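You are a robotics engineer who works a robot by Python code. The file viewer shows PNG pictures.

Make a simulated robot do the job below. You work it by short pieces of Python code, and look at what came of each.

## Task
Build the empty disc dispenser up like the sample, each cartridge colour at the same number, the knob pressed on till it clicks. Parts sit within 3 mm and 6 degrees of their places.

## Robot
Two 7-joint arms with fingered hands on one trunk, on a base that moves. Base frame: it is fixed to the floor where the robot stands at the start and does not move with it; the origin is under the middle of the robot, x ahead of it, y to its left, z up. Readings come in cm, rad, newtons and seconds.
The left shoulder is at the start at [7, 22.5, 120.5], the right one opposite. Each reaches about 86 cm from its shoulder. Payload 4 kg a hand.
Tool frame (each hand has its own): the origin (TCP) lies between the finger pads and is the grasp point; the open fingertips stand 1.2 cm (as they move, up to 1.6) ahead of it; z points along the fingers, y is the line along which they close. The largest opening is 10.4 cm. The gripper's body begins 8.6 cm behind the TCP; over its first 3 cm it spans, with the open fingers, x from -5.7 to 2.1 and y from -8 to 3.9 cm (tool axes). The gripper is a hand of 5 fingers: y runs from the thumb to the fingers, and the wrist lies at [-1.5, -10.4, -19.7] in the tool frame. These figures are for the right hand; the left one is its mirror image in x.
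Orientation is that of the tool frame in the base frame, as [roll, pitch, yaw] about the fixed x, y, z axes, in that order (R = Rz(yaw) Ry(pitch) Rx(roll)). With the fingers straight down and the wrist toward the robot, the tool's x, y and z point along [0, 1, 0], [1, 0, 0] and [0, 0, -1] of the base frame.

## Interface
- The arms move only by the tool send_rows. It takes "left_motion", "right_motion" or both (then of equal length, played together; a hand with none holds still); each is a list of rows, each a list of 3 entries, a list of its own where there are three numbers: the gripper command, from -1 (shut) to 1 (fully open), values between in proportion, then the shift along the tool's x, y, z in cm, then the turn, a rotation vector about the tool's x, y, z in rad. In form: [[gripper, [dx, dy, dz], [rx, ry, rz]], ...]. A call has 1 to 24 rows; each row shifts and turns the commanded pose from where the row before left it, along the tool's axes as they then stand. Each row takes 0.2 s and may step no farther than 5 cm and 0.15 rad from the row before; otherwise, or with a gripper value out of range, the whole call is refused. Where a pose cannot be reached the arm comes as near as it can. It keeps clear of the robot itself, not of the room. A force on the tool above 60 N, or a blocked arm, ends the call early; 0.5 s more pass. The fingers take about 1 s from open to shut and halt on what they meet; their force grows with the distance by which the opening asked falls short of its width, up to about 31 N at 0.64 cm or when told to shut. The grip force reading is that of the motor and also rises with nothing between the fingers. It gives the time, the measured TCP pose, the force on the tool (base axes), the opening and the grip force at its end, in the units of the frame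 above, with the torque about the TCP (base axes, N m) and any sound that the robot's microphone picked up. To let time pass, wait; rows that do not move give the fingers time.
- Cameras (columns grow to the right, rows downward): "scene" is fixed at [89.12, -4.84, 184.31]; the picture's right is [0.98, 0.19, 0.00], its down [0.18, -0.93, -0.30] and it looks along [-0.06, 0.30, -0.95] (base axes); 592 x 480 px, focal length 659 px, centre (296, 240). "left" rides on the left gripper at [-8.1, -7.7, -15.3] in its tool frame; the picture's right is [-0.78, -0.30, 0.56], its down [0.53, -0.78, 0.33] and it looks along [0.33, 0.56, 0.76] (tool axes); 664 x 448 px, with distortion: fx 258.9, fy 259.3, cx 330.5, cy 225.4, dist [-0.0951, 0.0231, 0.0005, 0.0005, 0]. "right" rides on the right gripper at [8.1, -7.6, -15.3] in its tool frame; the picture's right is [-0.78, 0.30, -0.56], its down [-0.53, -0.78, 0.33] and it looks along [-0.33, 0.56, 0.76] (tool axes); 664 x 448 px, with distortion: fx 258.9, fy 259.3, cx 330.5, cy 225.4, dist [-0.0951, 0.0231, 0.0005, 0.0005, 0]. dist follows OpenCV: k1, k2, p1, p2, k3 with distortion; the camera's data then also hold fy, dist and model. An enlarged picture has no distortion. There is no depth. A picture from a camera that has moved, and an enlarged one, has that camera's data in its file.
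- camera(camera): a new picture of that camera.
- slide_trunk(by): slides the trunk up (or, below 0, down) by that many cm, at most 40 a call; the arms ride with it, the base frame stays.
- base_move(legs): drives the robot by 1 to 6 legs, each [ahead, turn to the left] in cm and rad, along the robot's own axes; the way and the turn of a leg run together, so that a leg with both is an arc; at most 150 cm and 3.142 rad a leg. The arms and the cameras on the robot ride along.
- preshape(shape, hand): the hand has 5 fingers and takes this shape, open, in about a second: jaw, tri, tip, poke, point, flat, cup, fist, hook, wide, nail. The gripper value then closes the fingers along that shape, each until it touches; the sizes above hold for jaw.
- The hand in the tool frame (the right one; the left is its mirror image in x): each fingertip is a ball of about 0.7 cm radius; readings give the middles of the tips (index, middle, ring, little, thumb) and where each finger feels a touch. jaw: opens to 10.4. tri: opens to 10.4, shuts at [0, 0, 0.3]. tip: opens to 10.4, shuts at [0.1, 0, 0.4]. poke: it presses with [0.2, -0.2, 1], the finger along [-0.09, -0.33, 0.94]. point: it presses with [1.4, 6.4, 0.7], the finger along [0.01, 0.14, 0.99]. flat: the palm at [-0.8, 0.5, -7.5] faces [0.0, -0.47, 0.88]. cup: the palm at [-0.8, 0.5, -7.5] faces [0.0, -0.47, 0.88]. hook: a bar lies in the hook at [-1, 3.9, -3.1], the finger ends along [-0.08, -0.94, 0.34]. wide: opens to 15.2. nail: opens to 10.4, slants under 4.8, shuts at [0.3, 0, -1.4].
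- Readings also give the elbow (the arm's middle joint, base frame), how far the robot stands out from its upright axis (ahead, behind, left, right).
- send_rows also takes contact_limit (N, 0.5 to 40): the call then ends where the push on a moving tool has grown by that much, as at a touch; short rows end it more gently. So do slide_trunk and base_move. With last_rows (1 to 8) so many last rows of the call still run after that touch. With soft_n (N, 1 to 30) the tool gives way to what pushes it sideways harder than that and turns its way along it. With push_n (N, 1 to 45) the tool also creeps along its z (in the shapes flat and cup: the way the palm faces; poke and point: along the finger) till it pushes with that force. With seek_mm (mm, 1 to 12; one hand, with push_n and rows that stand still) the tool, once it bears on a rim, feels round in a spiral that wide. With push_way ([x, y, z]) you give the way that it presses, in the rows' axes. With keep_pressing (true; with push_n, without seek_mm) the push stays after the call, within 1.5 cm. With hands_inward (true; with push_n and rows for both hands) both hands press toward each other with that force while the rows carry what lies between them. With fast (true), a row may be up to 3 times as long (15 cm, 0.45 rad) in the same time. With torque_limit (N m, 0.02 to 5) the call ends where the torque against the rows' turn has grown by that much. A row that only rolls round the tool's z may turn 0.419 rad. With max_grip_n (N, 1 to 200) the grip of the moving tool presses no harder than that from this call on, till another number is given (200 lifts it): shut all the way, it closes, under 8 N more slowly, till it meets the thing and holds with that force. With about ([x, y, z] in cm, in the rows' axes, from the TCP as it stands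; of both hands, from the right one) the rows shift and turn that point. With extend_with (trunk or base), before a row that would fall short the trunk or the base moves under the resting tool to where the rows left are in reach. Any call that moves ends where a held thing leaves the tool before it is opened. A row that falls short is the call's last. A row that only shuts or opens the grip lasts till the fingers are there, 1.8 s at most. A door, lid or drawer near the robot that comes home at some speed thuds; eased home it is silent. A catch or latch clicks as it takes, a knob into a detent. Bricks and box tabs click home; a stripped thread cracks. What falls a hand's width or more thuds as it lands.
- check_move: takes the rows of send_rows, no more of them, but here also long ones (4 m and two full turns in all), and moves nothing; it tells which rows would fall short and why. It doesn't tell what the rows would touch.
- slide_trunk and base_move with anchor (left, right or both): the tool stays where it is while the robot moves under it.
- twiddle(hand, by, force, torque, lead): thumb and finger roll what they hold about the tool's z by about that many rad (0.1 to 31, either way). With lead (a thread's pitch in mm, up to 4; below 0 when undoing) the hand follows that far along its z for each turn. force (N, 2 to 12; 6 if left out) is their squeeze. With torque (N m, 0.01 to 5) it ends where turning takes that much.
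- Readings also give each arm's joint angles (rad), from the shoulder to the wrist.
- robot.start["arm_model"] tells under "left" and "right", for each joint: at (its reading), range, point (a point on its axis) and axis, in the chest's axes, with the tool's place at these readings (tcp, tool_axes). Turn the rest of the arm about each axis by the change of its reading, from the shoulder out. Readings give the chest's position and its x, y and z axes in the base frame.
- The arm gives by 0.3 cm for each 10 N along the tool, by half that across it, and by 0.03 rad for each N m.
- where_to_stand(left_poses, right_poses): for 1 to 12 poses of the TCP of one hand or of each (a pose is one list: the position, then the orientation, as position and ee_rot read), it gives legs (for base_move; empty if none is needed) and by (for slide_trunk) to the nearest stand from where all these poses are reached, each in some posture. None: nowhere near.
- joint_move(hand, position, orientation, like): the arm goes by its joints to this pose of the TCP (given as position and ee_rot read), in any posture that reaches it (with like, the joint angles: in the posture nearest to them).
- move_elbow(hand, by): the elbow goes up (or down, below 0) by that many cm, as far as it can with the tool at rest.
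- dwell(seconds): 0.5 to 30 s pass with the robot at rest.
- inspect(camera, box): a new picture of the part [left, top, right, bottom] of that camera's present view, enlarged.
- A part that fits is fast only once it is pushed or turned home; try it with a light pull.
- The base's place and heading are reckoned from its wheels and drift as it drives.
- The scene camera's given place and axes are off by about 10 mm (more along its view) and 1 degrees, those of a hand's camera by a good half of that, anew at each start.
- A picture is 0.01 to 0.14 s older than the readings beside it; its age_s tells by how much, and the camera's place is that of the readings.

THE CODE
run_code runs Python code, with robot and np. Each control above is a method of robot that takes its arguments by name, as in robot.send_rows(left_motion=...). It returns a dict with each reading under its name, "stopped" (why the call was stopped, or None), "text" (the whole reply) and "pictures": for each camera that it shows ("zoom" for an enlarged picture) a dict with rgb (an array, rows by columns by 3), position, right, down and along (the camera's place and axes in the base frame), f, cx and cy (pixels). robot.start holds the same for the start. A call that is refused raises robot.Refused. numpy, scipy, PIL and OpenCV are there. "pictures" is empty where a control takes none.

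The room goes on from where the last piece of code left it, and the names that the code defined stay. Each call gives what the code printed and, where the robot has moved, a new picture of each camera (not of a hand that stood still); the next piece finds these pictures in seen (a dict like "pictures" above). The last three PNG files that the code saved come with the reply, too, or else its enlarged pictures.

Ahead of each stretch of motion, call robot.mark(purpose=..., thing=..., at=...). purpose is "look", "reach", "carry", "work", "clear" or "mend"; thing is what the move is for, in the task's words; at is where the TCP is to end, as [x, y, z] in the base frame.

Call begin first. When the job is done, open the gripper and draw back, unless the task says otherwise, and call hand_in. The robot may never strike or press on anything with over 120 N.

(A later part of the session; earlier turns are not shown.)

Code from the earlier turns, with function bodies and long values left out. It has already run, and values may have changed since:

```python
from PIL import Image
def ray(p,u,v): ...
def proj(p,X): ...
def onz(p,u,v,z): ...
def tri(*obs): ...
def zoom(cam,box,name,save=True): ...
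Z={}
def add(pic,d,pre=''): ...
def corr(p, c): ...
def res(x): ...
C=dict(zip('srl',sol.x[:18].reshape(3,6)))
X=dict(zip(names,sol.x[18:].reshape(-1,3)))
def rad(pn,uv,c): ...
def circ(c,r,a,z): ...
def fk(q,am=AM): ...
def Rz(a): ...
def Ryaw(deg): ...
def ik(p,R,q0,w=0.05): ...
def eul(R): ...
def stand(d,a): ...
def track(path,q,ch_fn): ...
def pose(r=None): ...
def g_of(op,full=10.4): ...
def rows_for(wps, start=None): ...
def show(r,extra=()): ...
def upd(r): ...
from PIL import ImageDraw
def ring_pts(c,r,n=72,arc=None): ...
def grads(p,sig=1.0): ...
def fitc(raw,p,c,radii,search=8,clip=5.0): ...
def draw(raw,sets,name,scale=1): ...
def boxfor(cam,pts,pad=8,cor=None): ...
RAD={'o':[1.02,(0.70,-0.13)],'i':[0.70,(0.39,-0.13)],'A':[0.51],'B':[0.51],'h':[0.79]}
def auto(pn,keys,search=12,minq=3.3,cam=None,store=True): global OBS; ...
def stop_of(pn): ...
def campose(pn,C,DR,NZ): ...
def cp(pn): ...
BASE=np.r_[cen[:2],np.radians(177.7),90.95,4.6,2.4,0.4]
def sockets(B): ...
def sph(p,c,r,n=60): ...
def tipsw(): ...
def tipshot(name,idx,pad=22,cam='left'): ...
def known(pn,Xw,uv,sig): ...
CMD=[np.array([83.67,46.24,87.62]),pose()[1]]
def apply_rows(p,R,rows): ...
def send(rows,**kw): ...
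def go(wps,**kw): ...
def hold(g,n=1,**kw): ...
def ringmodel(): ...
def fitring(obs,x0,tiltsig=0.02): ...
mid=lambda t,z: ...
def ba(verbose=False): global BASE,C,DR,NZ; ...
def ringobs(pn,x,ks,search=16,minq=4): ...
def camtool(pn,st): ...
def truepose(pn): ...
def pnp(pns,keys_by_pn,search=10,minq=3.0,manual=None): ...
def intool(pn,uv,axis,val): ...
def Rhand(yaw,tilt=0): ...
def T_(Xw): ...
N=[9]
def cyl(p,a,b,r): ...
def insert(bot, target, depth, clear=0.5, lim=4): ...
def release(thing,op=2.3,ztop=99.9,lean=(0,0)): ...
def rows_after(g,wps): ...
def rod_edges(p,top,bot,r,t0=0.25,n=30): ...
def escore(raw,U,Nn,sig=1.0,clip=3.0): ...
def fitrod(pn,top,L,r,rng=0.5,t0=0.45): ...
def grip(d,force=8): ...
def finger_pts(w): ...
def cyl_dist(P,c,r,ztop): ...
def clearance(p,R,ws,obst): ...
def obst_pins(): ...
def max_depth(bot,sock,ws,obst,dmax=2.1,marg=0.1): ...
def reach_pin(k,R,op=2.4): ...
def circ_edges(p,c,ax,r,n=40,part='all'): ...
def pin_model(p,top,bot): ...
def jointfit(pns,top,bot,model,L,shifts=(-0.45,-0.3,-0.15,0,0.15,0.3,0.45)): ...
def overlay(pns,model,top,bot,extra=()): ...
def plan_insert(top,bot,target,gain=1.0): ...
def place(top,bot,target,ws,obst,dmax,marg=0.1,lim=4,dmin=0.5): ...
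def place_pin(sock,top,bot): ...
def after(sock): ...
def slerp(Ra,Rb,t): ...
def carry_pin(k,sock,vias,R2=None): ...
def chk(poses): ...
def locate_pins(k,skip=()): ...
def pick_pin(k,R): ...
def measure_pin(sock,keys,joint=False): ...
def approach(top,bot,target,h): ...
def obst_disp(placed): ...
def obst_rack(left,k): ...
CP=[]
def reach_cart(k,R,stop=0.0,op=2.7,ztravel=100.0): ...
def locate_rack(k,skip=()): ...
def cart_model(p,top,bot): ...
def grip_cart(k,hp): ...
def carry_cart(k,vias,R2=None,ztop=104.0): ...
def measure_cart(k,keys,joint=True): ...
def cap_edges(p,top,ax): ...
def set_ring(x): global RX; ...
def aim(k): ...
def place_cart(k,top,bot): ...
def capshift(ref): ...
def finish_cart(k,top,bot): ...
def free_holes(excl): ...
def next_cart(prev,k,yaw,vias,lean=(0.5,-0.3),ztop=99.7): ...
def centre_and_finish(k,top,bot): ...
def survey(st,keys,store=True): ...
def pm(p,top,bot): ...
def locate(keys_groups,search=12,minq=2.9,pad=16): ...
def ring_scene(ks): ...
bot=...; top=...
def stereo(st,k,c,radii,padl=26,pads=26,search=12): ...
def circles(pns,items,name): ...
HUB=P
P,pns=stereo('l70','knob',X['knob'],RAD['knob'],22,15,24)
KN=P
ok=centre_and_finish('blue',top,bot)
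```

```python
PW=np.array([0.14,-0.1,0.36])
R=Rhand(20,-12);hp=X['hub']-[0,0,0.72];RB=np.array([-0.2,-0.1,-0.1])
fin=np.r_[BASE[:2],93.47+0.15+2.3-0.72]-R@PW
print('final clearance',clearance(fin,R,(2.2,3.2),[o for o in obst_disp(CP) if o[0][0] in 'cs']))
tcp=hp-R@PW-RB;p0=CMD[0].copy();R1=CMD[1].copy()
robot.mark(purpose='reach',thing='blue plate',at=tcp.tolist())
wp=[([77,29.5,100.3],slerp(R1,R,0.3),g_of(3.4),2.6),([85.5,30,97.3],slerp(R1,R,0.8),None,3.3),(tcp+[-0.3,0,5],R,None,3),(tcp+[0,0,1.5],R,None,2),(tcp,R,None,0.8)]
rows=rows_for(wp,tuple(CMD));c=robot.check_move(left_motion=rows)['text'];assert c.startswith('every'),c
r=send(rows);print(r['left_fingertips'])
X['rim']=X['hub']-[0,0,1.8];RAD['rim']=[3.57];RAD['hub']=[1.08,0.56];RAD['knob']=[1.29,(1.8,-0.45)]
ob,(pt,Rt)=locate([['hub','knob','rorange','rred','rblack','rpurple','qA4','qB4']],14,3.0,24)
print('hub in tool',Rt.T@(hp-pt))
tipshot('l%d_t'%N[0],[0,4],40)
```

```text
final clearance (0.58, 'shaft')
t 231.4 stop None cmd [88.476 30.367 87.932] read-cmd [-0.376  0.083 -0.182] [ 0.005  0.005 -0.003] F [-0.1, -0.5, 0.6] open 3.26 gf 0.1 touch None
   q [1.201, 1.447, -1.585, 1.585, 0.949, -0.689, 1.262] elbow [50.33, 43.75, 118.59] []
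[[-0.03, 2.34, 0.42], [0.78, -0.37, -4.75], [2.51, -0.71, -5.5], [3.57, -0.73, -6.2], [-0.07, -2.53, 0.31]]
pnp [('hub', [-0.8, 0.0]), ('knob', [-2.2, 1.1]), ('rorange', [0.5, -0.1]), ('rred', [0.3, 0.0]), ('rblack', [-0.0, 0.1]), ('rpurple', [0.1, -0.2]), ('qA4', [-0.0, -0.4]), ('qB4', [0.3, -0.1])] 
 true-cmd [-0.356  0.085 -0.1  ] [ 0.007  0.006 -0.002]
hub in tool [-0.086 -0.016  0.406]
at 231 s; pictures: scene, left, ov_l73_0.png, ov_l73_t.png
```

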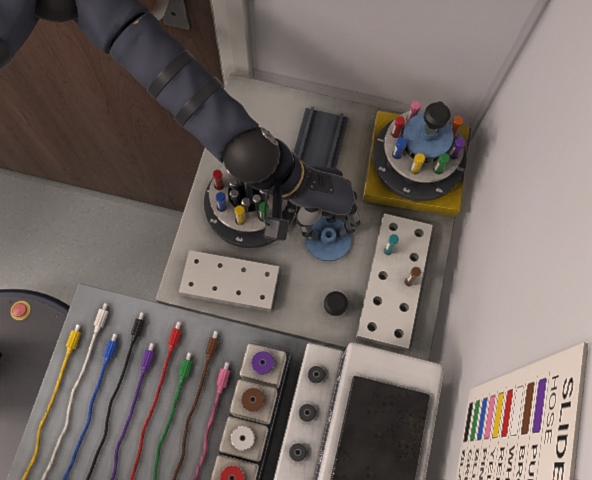

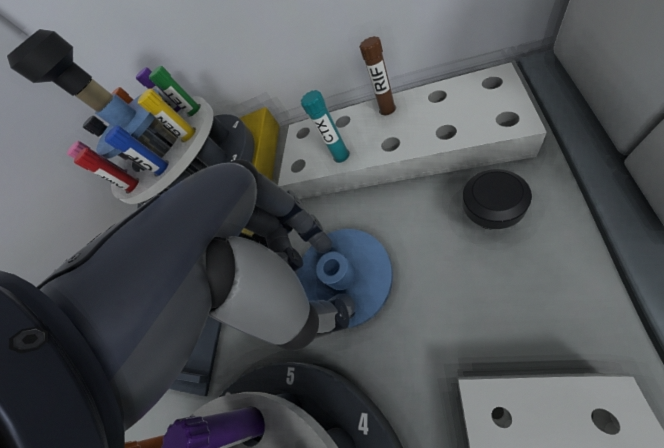

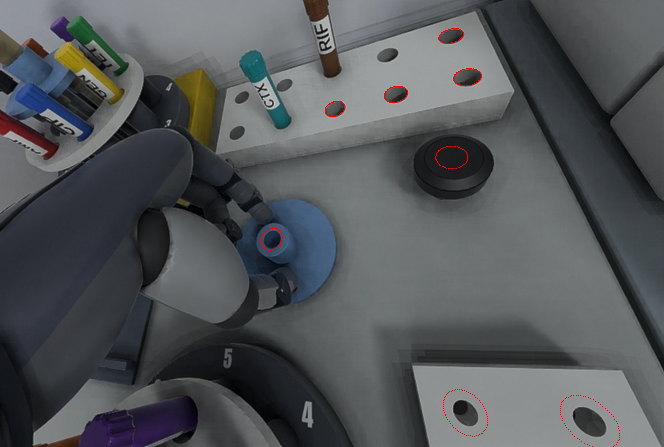

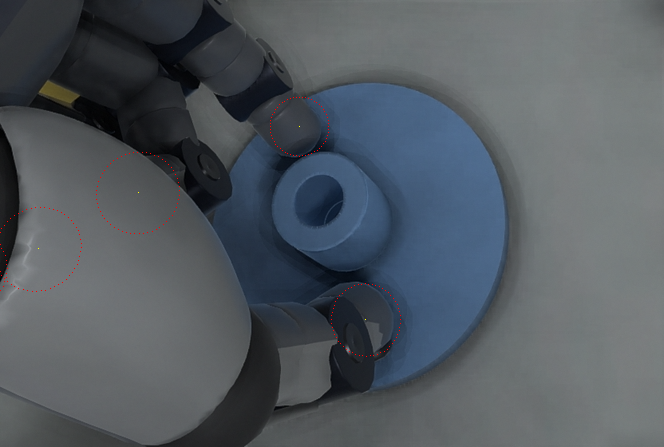

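```python
r=grip(hp-(pt+Rt@PW),12);assert r['left_touch'] and r['left_touch'][0] and r['left_touch'][4]
BIAS=np.array([-0.2,-0.05,-0.05])
p0=CMD[0].copy();SH=np.array([75.09,33.335,98.53])
tc=np.r_[SH[:2],99.2+1.58]-R@PW-BIAS
robot.mark(purpose='carry',thing='blue plate',at=(tc-[0,0,5.6]).tolist())
wp=[(p0+[0,0,1.2],R,None,0.6),(p0+[0,0,6],R,None,2.4),([87.3,30.7,99.6],R,None,3),([84.3,31.4,102.0],R,None,3),([77.2,33,102.3],R,None,3),(tc+[0.3,0,0.7],R,None,1.6),(tc,R,None,0.8)]
rows=rows_for(wp,tuple(CMD));c=robot.check_move(left_motion=rows)['text'];assert c.startswith('every'),c
r=send(rows)
def plate_model(p,top,bot):
    ax=(bot-top)/np.linalg.norm(bot-top)
    E=[circ_edges(p,top,ax,1.08,36),circ_edges(p,top,ax,0.56,24),circ_edges(p,top+1.8*ax,ax,3.57,70),circ_edges(p,top+2.3*ax,ax,3.57,30,'near'),circ_edges(p,top+1.8*ax,ax,1.08,12,'near')]
    return np.concatenate([e[0] for e in E]),np.concatenate([e[1] for e in E])
def measure_part(model,L,up,keys,pad,PWv,pads=None,seeds=None):
    ob,(pt,Rt)=locate([keys],14,3.6,20);n=N[0]
    top0=pt+Rt@PWv+[0,0,up];bot0=top0-[0,0,L]
    pn='l%d_z'%n;zoom('left',boxfor('left',[top0,bot0],pad,C['l']),pn,False)
    sn='s_%d'%n;zoom('scene',boxfor('scene',[top0,bot0],pads or pad*0.55,C['s']),sn,False)
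    best=None
    for dx,dy in seeds or((0,0),(.15,0),(-.15,0),(0,.15),(0,-.15)):
        d=np.array([dx,dy,0]);t,b=jointfit([pn,sn],top0+d,bot0+d,model,L,(0,))
        s=sum(escore(Z[a],*model(cp(a),t,b)) for a in(pn,sn))
        if best is None or s>best[0]: best=(s,t,b)
    _,top,bot=best;print('top-nominal',top-top0,'lean',bot-top,'end-shaft',bot-SH)
    overlay([pn,sn],model,top,bot,[(SH,0.37)]);return top,bot
KP=['c2','c3','c4','qA1','qA2','qA3','qA4','qB2','qB3']
top,bot=measure_part(plate_model,2.3,0.72,KP,56,PW)
```

```text
t 232.2 stop None cmd [88.633 30.179 87.932] read-cmd [-0.453  0.101 -0.012] [ 0.006  0.003 -0.003] F [0.1, 1.1, 1.0] open 1.31 gf 8.8 touch [[0.0, 0.85, 0.54], None, None, None, [0.11, -1.21, 0.23]]
   q [1.203, 1.44, -1.583, 1.581, 0.949, -0.691, 1.264] elbow [50.28, 43.91, 118.62] []
t 235.2 stop None cmd [ 75.405  33.361 101.211] read-cmd [-0.185  0.169 -0.001] [ 0.006  0.003 -0.003] F [-0.2, -0.3, 0.0] open 1.68 gf 12.1 touch [[-0.16, 0.93, 0.39], None, None, None, [-0.01, -1.17, 0.27]]
   q [1.517, 1.932, -1.536, 2.091, 1.157, -1.009, 1.049] elbow [35.37, 48.19, 120.89] []
pnp [('c2', [0.3, 2.2]), ('c3', [-0.2, 0.3]), ('c4', [0.1, -0.2]), ('qA1', [-0.3, 0.0]), ('qA2', [-0.1, -0.1]), ('qA3', [0.2, -0.4]), ('qA4', [0.2, -0.0]), ('qB2', [-0.2, -0.1]), ('qB3', [0.1, -0.4])] 
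 true-cmd [-0.273  0.089 -0.055] [ 0.004  0.002 -0.001]
joint [np.float64(2.1), np.float64(2.33)] top [ 74.98   33.378 101.69 ] lean [ 0.042  0.014 -2.3  ]
joint [np.float64(2.11), np.float64(2.33)] top [ 74.983  33.377 101.701] lean [ 0.038  0.01  -2.3  ]
joint [np.float64(2.11), np.float64(2.32)] top [ 74.983  33.377 101.699] lean [ 0.037  0.01  -2.3  ]
joint [np.float64(2.12), np.float64(2.31)] top [ 74.979  33.378 101.69 ] lean [ 0.042  0.013 -2.3  ]
joint [np.float64(2.11), np.float64(2.33)] top [ 74.984  33.376 101.701] lean [ 0.036  0.012 -2.3  ]
top-nominal [-0.033 -0.099  0.205] lean [ 0.038  0.01  -2.3  ] end-shaft [-0.069  0.052  0.872]
at 235 s; pictures: scene, left, ov_l74_0.png, ov_joint.png
```

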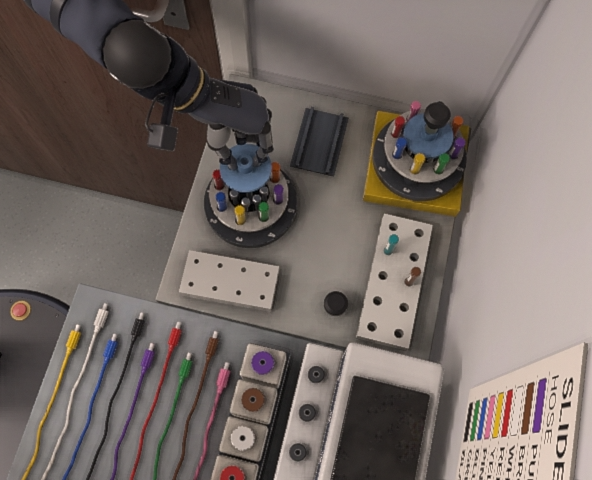

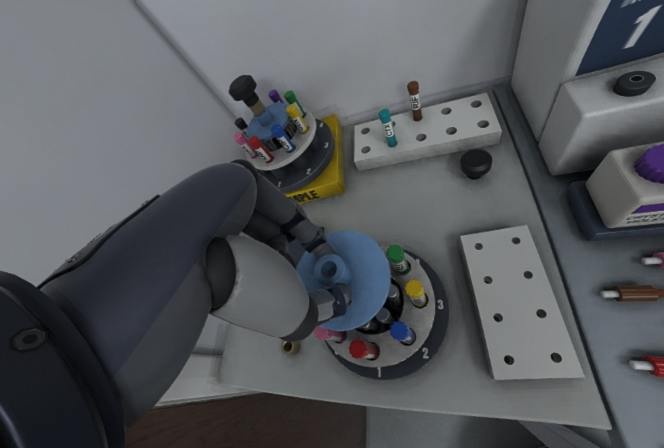

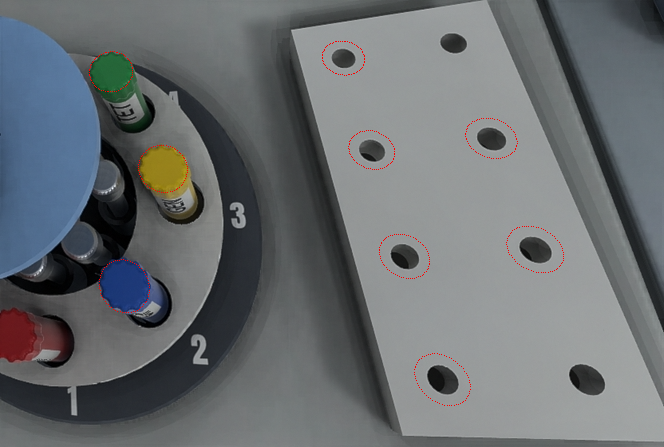

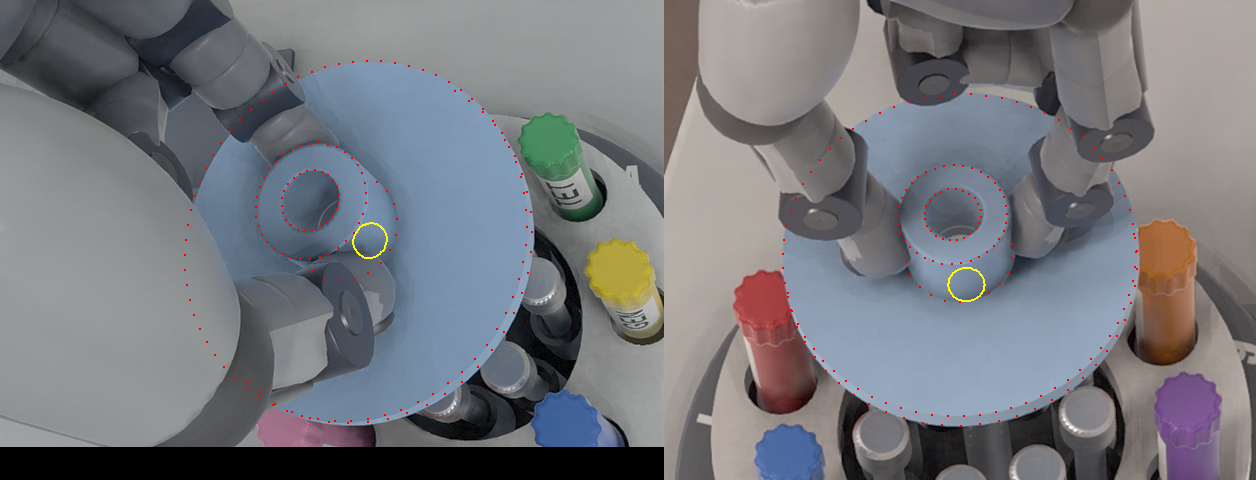

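```python
ptn,Rtn,pc,Rc,h=plan_insert(top,bot,SH)
d=SH[2]-93.6;print(clearance(ptn-[0,0,d],Rtn,(2.2,3.1),[o for o in obst_disp(CP) if o[0][0] in 'cs']))
r=go([(pc+[0,0,0.35],Rc,None,0.5),(pc-[0,0,1.6],Rc,None,0.4),(pc-[0,0,d],Rc,None,0.5)],contact_limit=6)
zoom('left',[270,205,420,345],'l_a');zoom('scene',[212,145,292,225],'s_a')
```

```text
(0.52, 'shaft')
t 239.0 stop None cmd [75.503 33.317 95.407] read-cmd [-0.193  0.113  0.043] [ 0.007  0.003 -0.004] F [-2.4, -0.1, -1.3] open 1.63 gf 12.0 touch [[-0.07, 0.9, 0.49], None, None, None, [0.11, -1.22, 0.41]]
   q [1.445, 1.895, -1.667, 2.059, 1.03, -0.855, 1.155] elbow [36.72, 48.04, 121.18] []
at 239 s; pictures: scene, left, l_a.png, s_a.png
```

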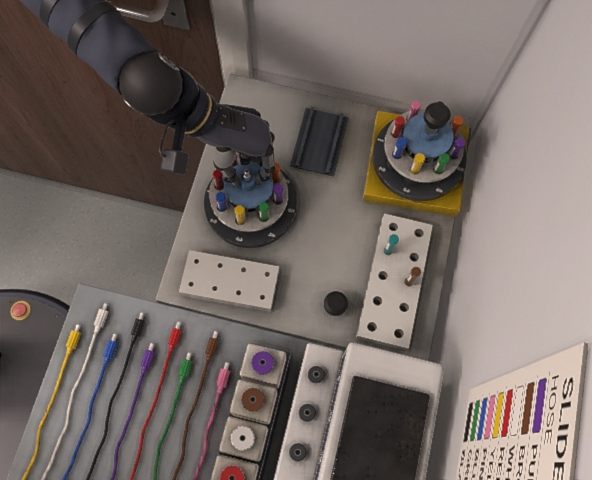

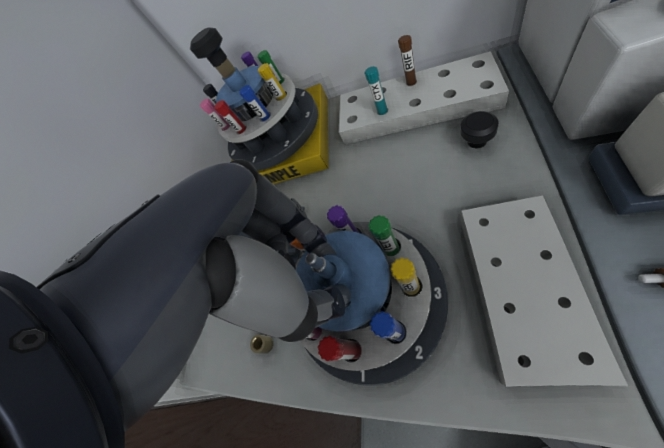

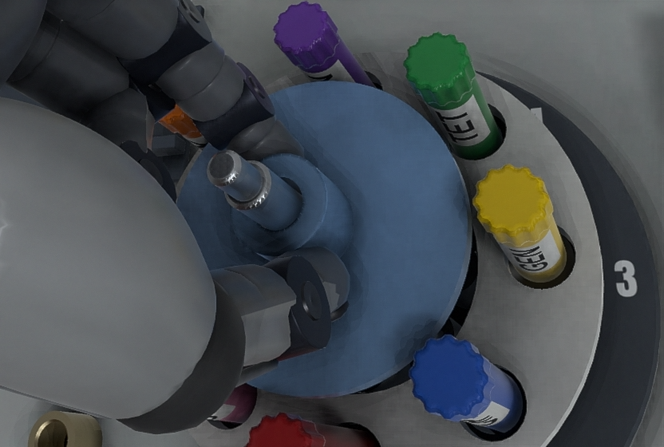

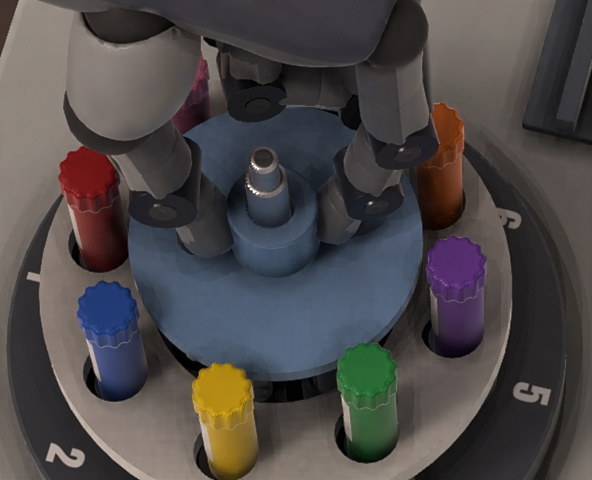

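```python
release('blue plate',3.0,100.0,(-0.1,0.2))
ob,(pt,Rt)=locate([KP],14,3.6,20);st='l%d'%N[0]
P,pns=stereo(st,'plate',np.r_[SH[:2],95.77],[1.08,(3.57,-1.8)],56,28,10)
circles(pns,[(P,1.08,'red'),(P-[0,0,1.8],3.57,'yellow')],'m_hub');HT=P
P,pns=stereo(st,'bush',X['bush'],RAD['bush'],16,10,24)
circles(pns,[(P,0.91,'red'),(P,0.56,'red'),(P-[0,0,1.6],0.91,'yellow')],'m_bush')
```

```text
t 241.0 stop None cmd [ 75.403  33.517 100.   ] read-cmd [-0.133 -0.077  0.08 ] [ 0.007  0.001 -0.004] F [0.3, 0.0, 0.3] open 3.04 gf 0.1 touch None
   q [1.517, 1.92, -1.573, 2.079, 1.143, -0.99, 1.059] elbow [36.15, 48.46, 120.99] []
pnp [('c2', [0.0, 2.5]), ('c3', [0.0, 0.2]), ('c4', [0.1, 0.0]), ('qA1', [-0.5, 0.1]), ('qA2', [-0.0, -0.3]), ('qA3', [0.1, -0.4]), ('qA4', [0.5, -0.2]), ('qB2', [-0.2, -0.0]), ('qB3', [0.1, -0.2])] 
 true-cmd [-0.155 -0.103  0.043] [ 0.007 -0.    -0.   ]
[-0.375 -2.25 ] 2.13 [ 3.125 -1.125] 2.35 plate [75.138 33.35  95.783] [0.01, 0.01]
[6.5  8.25] 1.27 [ 1.  20.5] 0.68 bush [70.952 44.596 87.248] [0.09, 0.09]
at 241 s; pictures: scene, left, ov_l75_0.png, m_hub.png, m_bush.png
```

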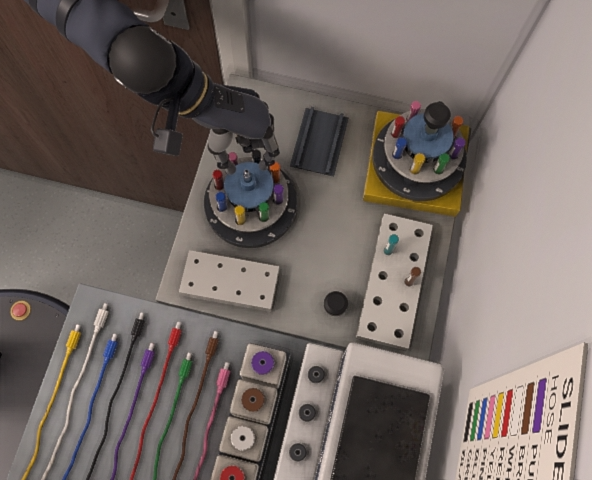

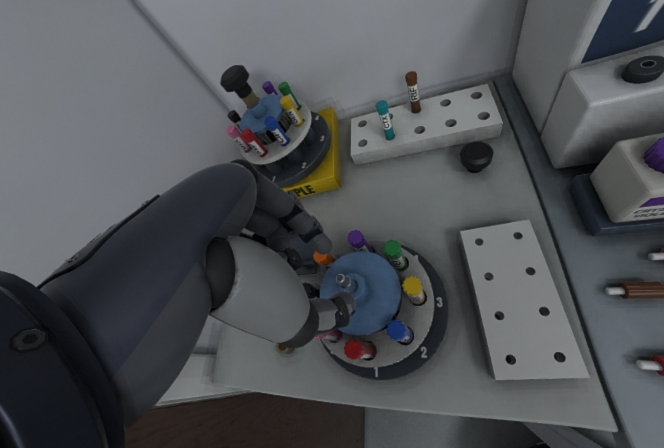

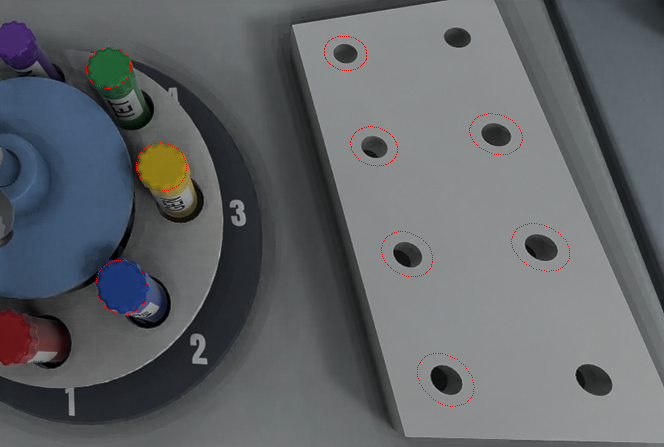

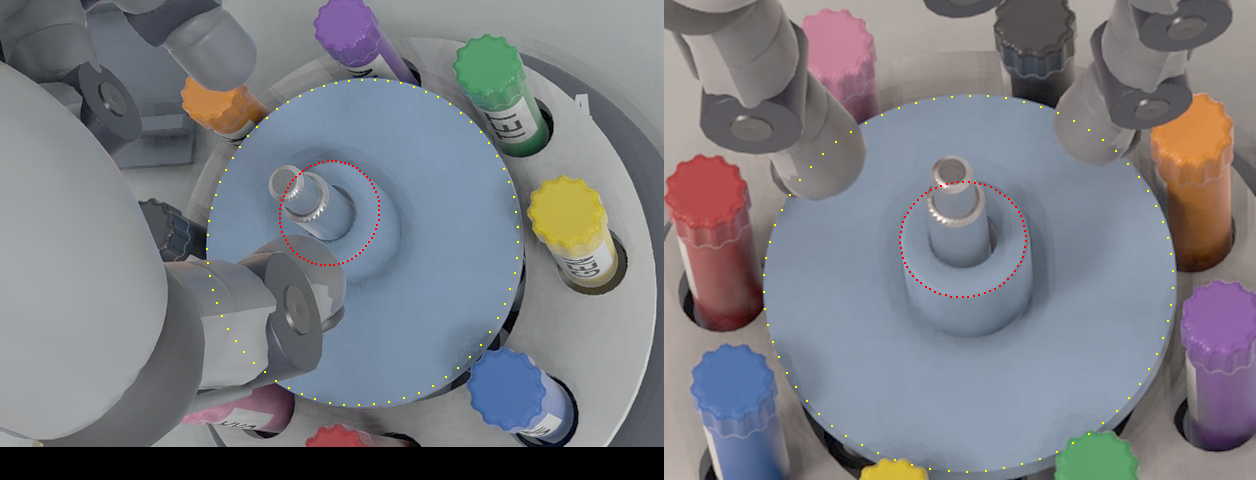

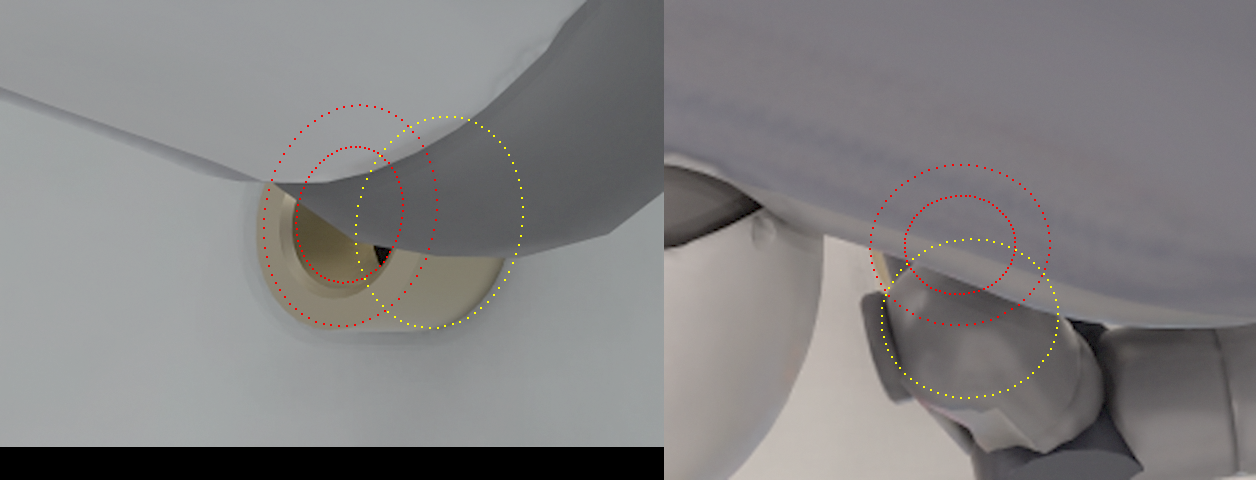

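```python
uv,b,s,U=fitc(Z['s_bush'],cp('s_bush'),X['bush'],RAD['bush'],20,clip=3);B0=onz(cp('s_bush'),*uv,87.47);print(b,s,B0);X['bush']=B0
R=Rhand(25);hp=B0-[0,0,0.62];RB=np.array([-0.15,-0.1,-0.05]);PB=np.array([0.15,-0.1,0.40])
tcp=hp-R@PB-RB;R1=CMD[1].copy()
print(clearance(tcp,R,(1.8,3.0),obst_disp(CP)))
robot.mark(purpose='reach',thing='brass bushing',at=tcp.tolist())
wp=[([74.2,36.8,100.0],slerp(R1,R,0.3),g_of(3.0),2.4),([71.9,42.6,97],slerp(R1,R,0.85),None,3.2),(tcp+[0,-0.2,5.5],R,None,3.2),(tcp+[0,0,1.7],R,None,2),(tcp+[0,0,0.2],R,None,0.8)]
rows=rows_for(wp,tuple(CMD));c=robot.check_move(left_motion=rows)['text'];assert c.startswith('every'),c
r=send(rows);print(r['left_fingertips'])
n=N[0]=N[0]+1;pn='l%d_0'%n;zoom('left',[290,225,390,325],pn,False)
p=cp(pn);uv,b,s,U=fitc(Z[pn],p,B0,[0.91,(0.56,-0.1)],24,clip=3);print(b,s)
pt,Rt=truepose(pn);print('read',pt-CMD[0])
Bc=onz(p,*uv,87.47);print('bush by this camera',Bc-B0,'in tool',Rt.T@(Bc-[0,0,.62]-pt))
zoom('scene',[215,115,270,160],'s_a',False)
circles([pn,'s_a'],[(Bc,0.91,'red'),(Bc-[0,0,1.6],0.91,'yellow')],'m_bush')
```

```text
[-3.625  6.25 ] 2.514202990473331 [70.955 44.546 87.47 ]
(4.85, 'ring')
t 243.6 stop None cmd [71.259 44.553 87.5  ] read-cmd [-0.109  0.017 -0.01 ] [ 0.006  0.002 -0.002] F [0.1, 0.1, -0.4] open 3.04 gf 0.1 touch None
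   q [1.412, 1.967, -1.897, 1.929, 0.778, -0.731, 1.187] elbow [34.09, 48.39, 120.99] []
[[0.05, 2.27, 0.31], [0.95, -0.41, -4.74], [2.5, -0.7, -5.51], [3.66, -0.76, -6.24], [0.03, -2.41, 0.33]]
[ 3.125 13.625] 2.7001046496938224
read [-0.322 -0.084 -0.131]
bush by this camera [-0.212 -0.073  0.   ] in tool [ 0.083 -0.174  0.519]
at 244 s; pictures: scene, left, m_bush.png
```

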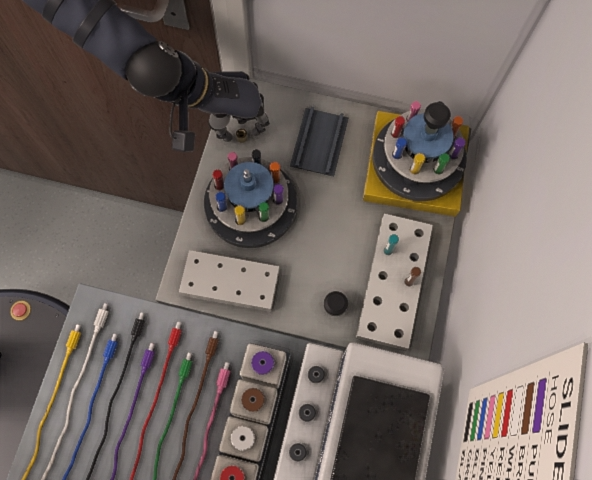

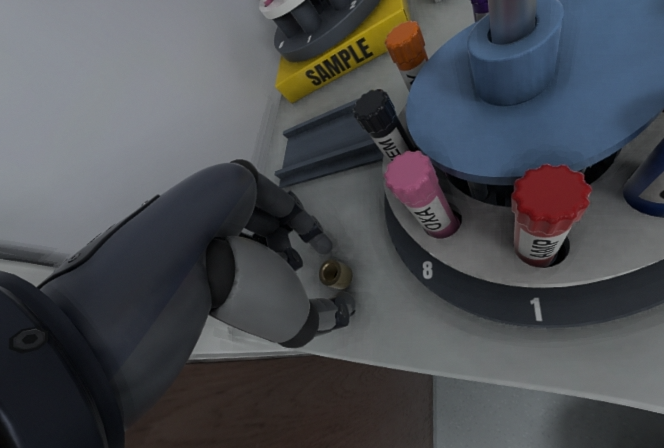

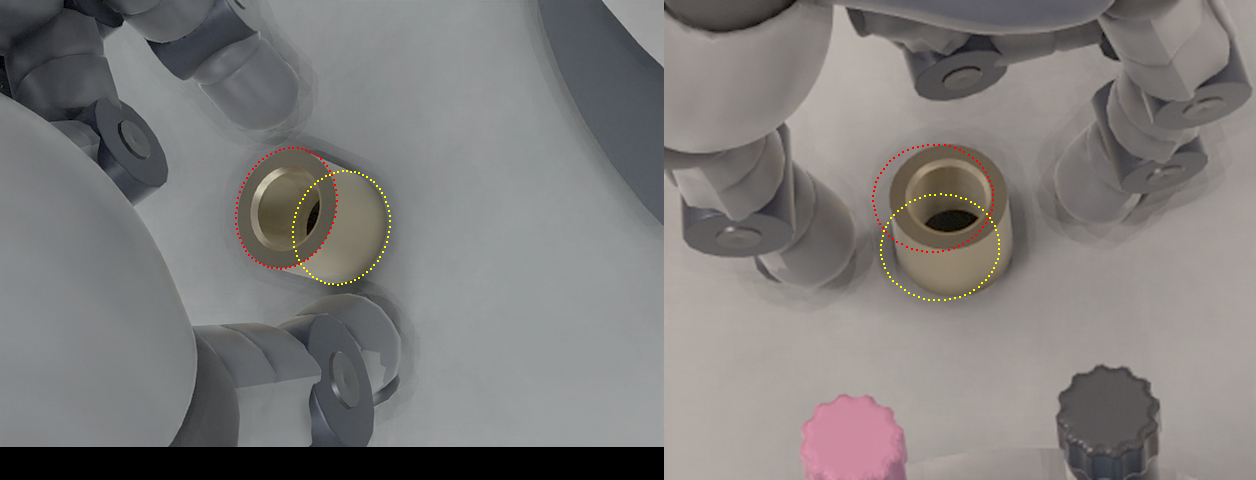

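```python
r=grip(R@np.array([-0.03,-0.03,0.17]),10);assert r['left_touch'] and r['left_touch'][0] and r['left_touch'][4]
BIAS=np.array([-0.2,-0.05,-0.03]);p0=CMD[0].copy()
tc=np.r_[SH[:2],99.15+0.98]-R@PB-BIAS
robot.mark(purpose='carry',thing='brass bushing',at=(tc-[0,0,3.2]).tolist())
wp=[(p0+[0,0,1.2],R,None,0.6),(p0+[0,0,7],R,None,2.9),([71.8,43,99.3],R,None,3),([73.2,39.3,101.5],R,None,3),([75.0,34.5,101.6],R,None,2.6),(tc,R,None,0.9)]
rows=rows_for(wp,tuple(CMD));c=robot.check_move(left_motion=rows)['text'];assert c.startswith('every'),c
r=send(rows)
def bush_model(p,top,bot):
    ax=(bot-top)/np.linalg.norm(bot-top)
    E=[circ_edges(p,top,ax,0.9,36),circ_edges(p,top+0.1*ax,ax,0.56,24),circ_edges(p,top,ax,0.66,24),rod_edges(p,top,bot,0.9,0.1,16)]
    return np.concatenate([e[0] for e in E]),np.concatenate([e[1] for e in E])
top,bot=measure_part(bush_model,1.55,0.65,KP,24,PB,11)
```

```text
t 244.5 stop None cmd [71.245 44.513 87.33 ] read-cmd [-0.075  0.057  0.05 ] [ 0.007  0.    -0.002] F [0.0, -0.1, 1.2] open 1.12 gf 5.6 touch [[-0.11, 0.86, 0.48], None, None, None, [0.13, -0.8, 0.32]]
   q [1.414, 1.965, -1.901, 1.927, 0.775, -0.728, 1.19] elbow [34.2, 48.34, 121.2] []
t 247.5 stop None cmd [ 75.444  33.291 100.56 ] read-cmd [-0.074 -0.071  0.03 ] [ 0.006  0.002 -0.002] F [0.9, 0.1, 0.0] open 1.33 gf 10.1 touch [[-0.11, 0.9, 0.4], None, None, None, [0.04, -0.9, 0.29]]
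   q [1.398, 1.801, -1.424, 2.124, 0.991, -1.269, 1.21] elbow [40.08, 47.95, 121.62] []
pnp [('c2', [-0.1, 1.4]), ('c3', [-0.2, 0.1]), ('c4', [0.3, 0.1]), ('qA1', [-0.5, 0.0]), ('qA2', [-0.2, -0.2]), ('qA3', [0.2, -0.3]), ('qA4', [0.6, -0.1]), ('qB2', [-0.2, -0.1]), ('qB3', [0.3, -0.3])] 
 true-cmd [-0.077 -0.121 -0.027] [ 0.005 -0.001 -0.001]
joint [np.float64(2.15), np.float64(2.33)] top [ 75.309  33.366 100.527] lean [-0.014 -0.024 -1.55 ]
joint [np.float64(1.18), np.float64(2.33)] top [ 75.354  33.242 100.813] lean [-0.019 -0.023 -1.55 ]
joint [np.float64(1.01), np.float64(0.99)] top [ 75.047  33.35  100.78 ] lean [-0.014 -0.119 -1.545]
joint [np.float64(1.04), np.float64(1.17)] top [ 75.172  33.426 100.814] lean [ 0.168 -0.099 -1.538]
joint [np.float64(2.16), np.float64(2.33)] top [ 75.309  33.364 100.531] lean [-0.014 -0.025 -1.55 ]
top-nominal [ 0.095  0.097 -0.252] lean [-0.014 -0.025 -1.55 ] end-shaft [0.204 0.004 0.452]
at 247 s; pictures: scene, left, ov_l77_0.png, ov_joint.png
```

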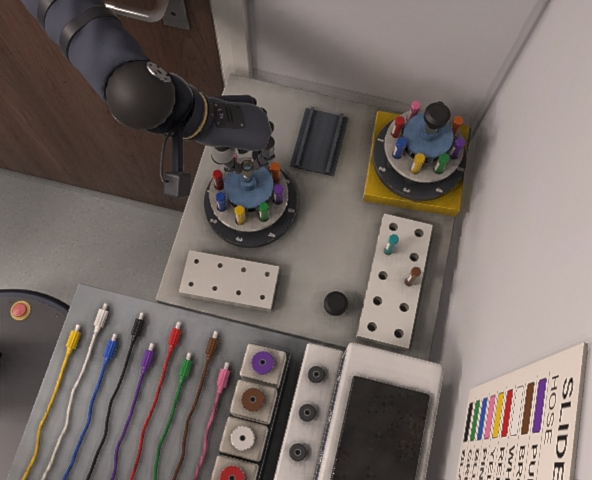

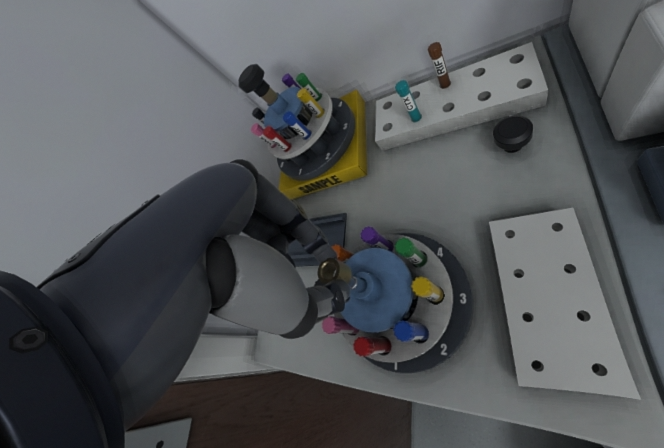

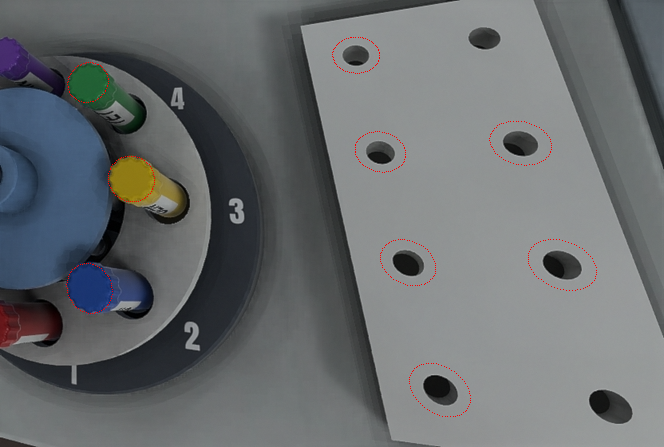

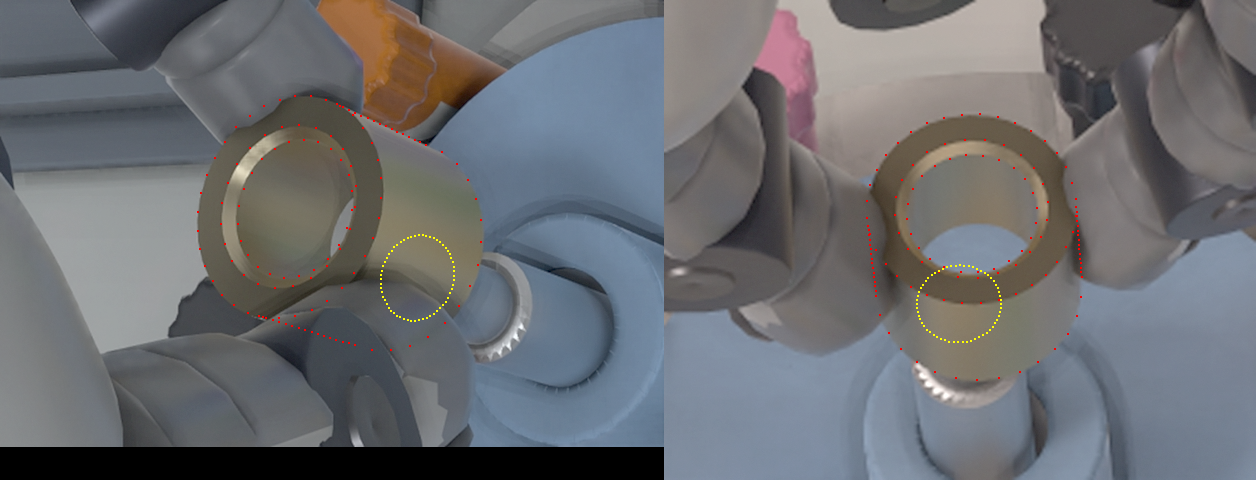

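```python
ptn,Rtn,pc,Rc,h=plan_insert(top,bot,SH)
d=SH[2]-95.88;print(clearance(ptn-[0,0,d],Rtn,(1.8,2.9),[o for o in obst_disp(CP) if o[0][0] in 'cs']))
r=go([(pc+[0,0,0.25],Rc,None,0.2),(pc-[0,0,1.3],Rc,None,0.4),(pc-[0,0,d],Rc,None,0.45)],contact_limit=6)
zoom('left',[290,225,400,325],'l_a');zoom('scene',[226,155,274,200],'s_a')
```

```text
(0.31, 'shaft')
t 249.8 stop None cmd [75.226 33.263 97.456] read-cmd [-0.176  0.057 -0.066] [ 0.004  0.006 -0.003] F [0.0, -0.8, -0.3] open 1.31 gf 10.4 touch [[-0.05, 0.82, 0.41], None, None, None, [0.0, -0.87, 0.34]]
   q [1.344, 1.801, -1.491, 2.138, 0.897, -1.197, 1.288] elbow [40.09, 47.9, 121.66] []
at 250 s; pictures: scene, left, l_a.png, s_a.png
```

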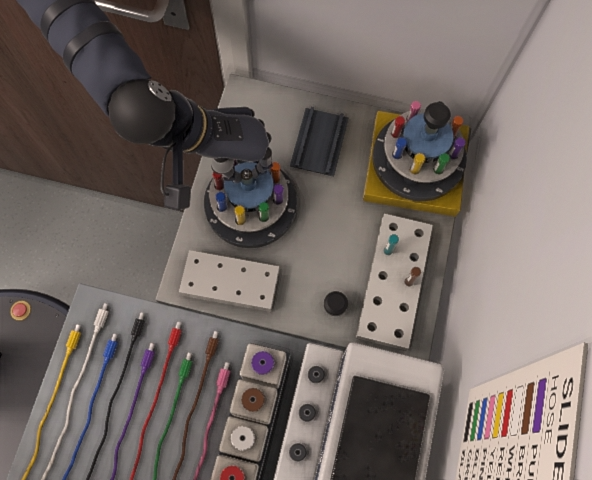

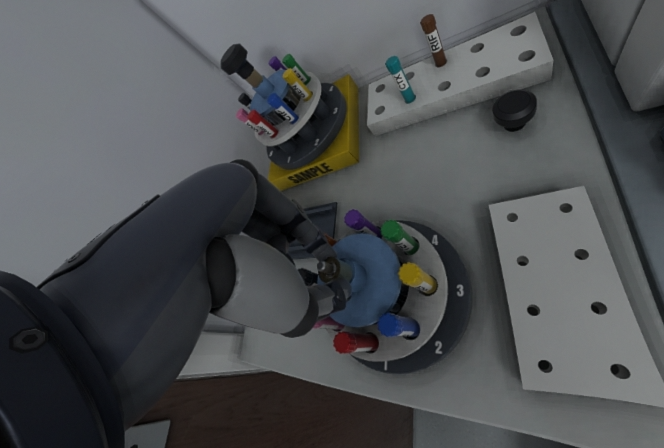

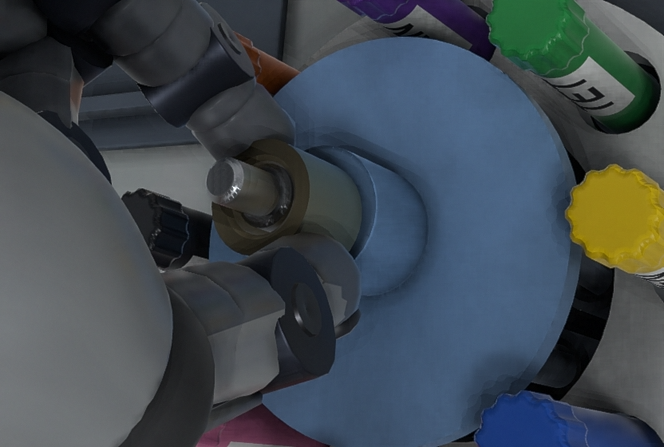

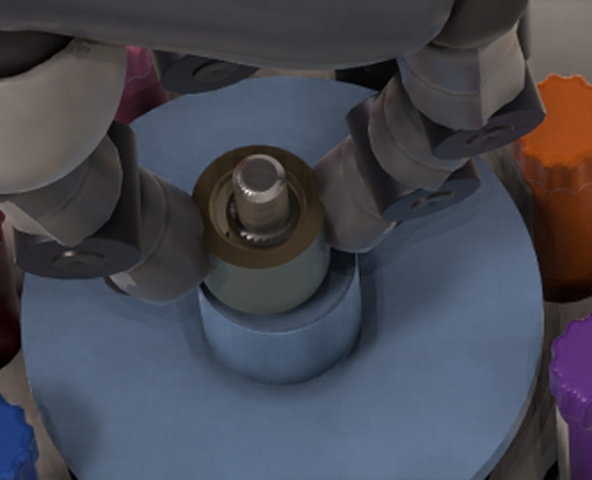

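```python
release('brass bushing',2.9,100.1,(0.1,-0.1))
PK=np.array([0.13,-0.12,0.33]);R=Rhand(-35);hp=X['knob'].copy();hp[2]=88.87-0.9;RB=np.array([-0.3,0,-0.12])
tcp=hp-R@PK-RB;R1=CMD[1].copy()
robot.mark(purpose='reach',thing='knob',at=tcp.tolist())
wp=[([78.5,30.7,100.3],slerp(R1,R,0.25),g_of(4.8),2.4),([87.5,23,97.6],slerp(R1,R,0.8),None,3.3),(tcp+[-0.4,0.4,5],R,None,3),(tcp+[0,0,1.6],R,None,2),(tcp,R,None,0.8)]
rows=rows_for(wp,tuple(CMD));c=robot.check_move(left_motion=rows)['text'];assert c.startswith('every'),c
r=send(rows);print(r['left_fingertips'])
X['knob'][2]=88.87
ob,(pt,Rt)=locate([['knob','rorange','rred','rpurple','ryellow']],14,3.0,30)
print('knob in tool',Rt.T@(hp-pt))
pn='l%d_z'%N[0];zoom('left',[285,215,395,335],pn,False);zoom('scene',[312,280,360,325],'s_a',False)
P=X['knob'];circles([pn,'s_a'],[(P,1.29,'red'),(P-[0,0,0.45],1.8,'yellow'),(P-[0,0,1.4],1.8,'cyan')],'m_knob')
```

```text
t 251.6 stop None cmd [ 75.326  33.163 100.1  ] read-cmd [-0.216  0.067 -0.06 ] [ 0.004  0.006 -0.003] F [-0.4, -0.1, 0.3] open 2.94 gf 0.0 touch None
   q [1.368, 1.805, -1.421, 2.142, 0.96, -1.262, 1.236] elbow [39.71, 47.68, 121.98] []
t 254.8 stop None cmd [91.565 19.717 88.42 ] read-cmd [-0.185  0.053 -0.1  ] [ 0.006  0.005 -0.002] F [0.0, -0.6, 0.0] open 4.62 gf 0.1 touch None
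   q [1.244, 1.203, -1.504, 1.34, 1.625, -0.681, -0.188] elbow [56.29, 38.98, 116.2] []
[[-0.03, 3.07, 0.41], [0.89, -0.33, -4.69], [2.58, -0.68, -5.62], [3.64, -0.76, -6.19], [-0.08, -3.16, 0.25]]
pnp [('knob', [0.0, 0.1])] 
 true-cmd [-0.324  0.037 -0.296] [0.006 0.005 0.   ]
knob in tool [ 0.114 -0.078  0.155]
at 255 s; pictures: scene, left, ov_l78_0.png, m_knob.png
```

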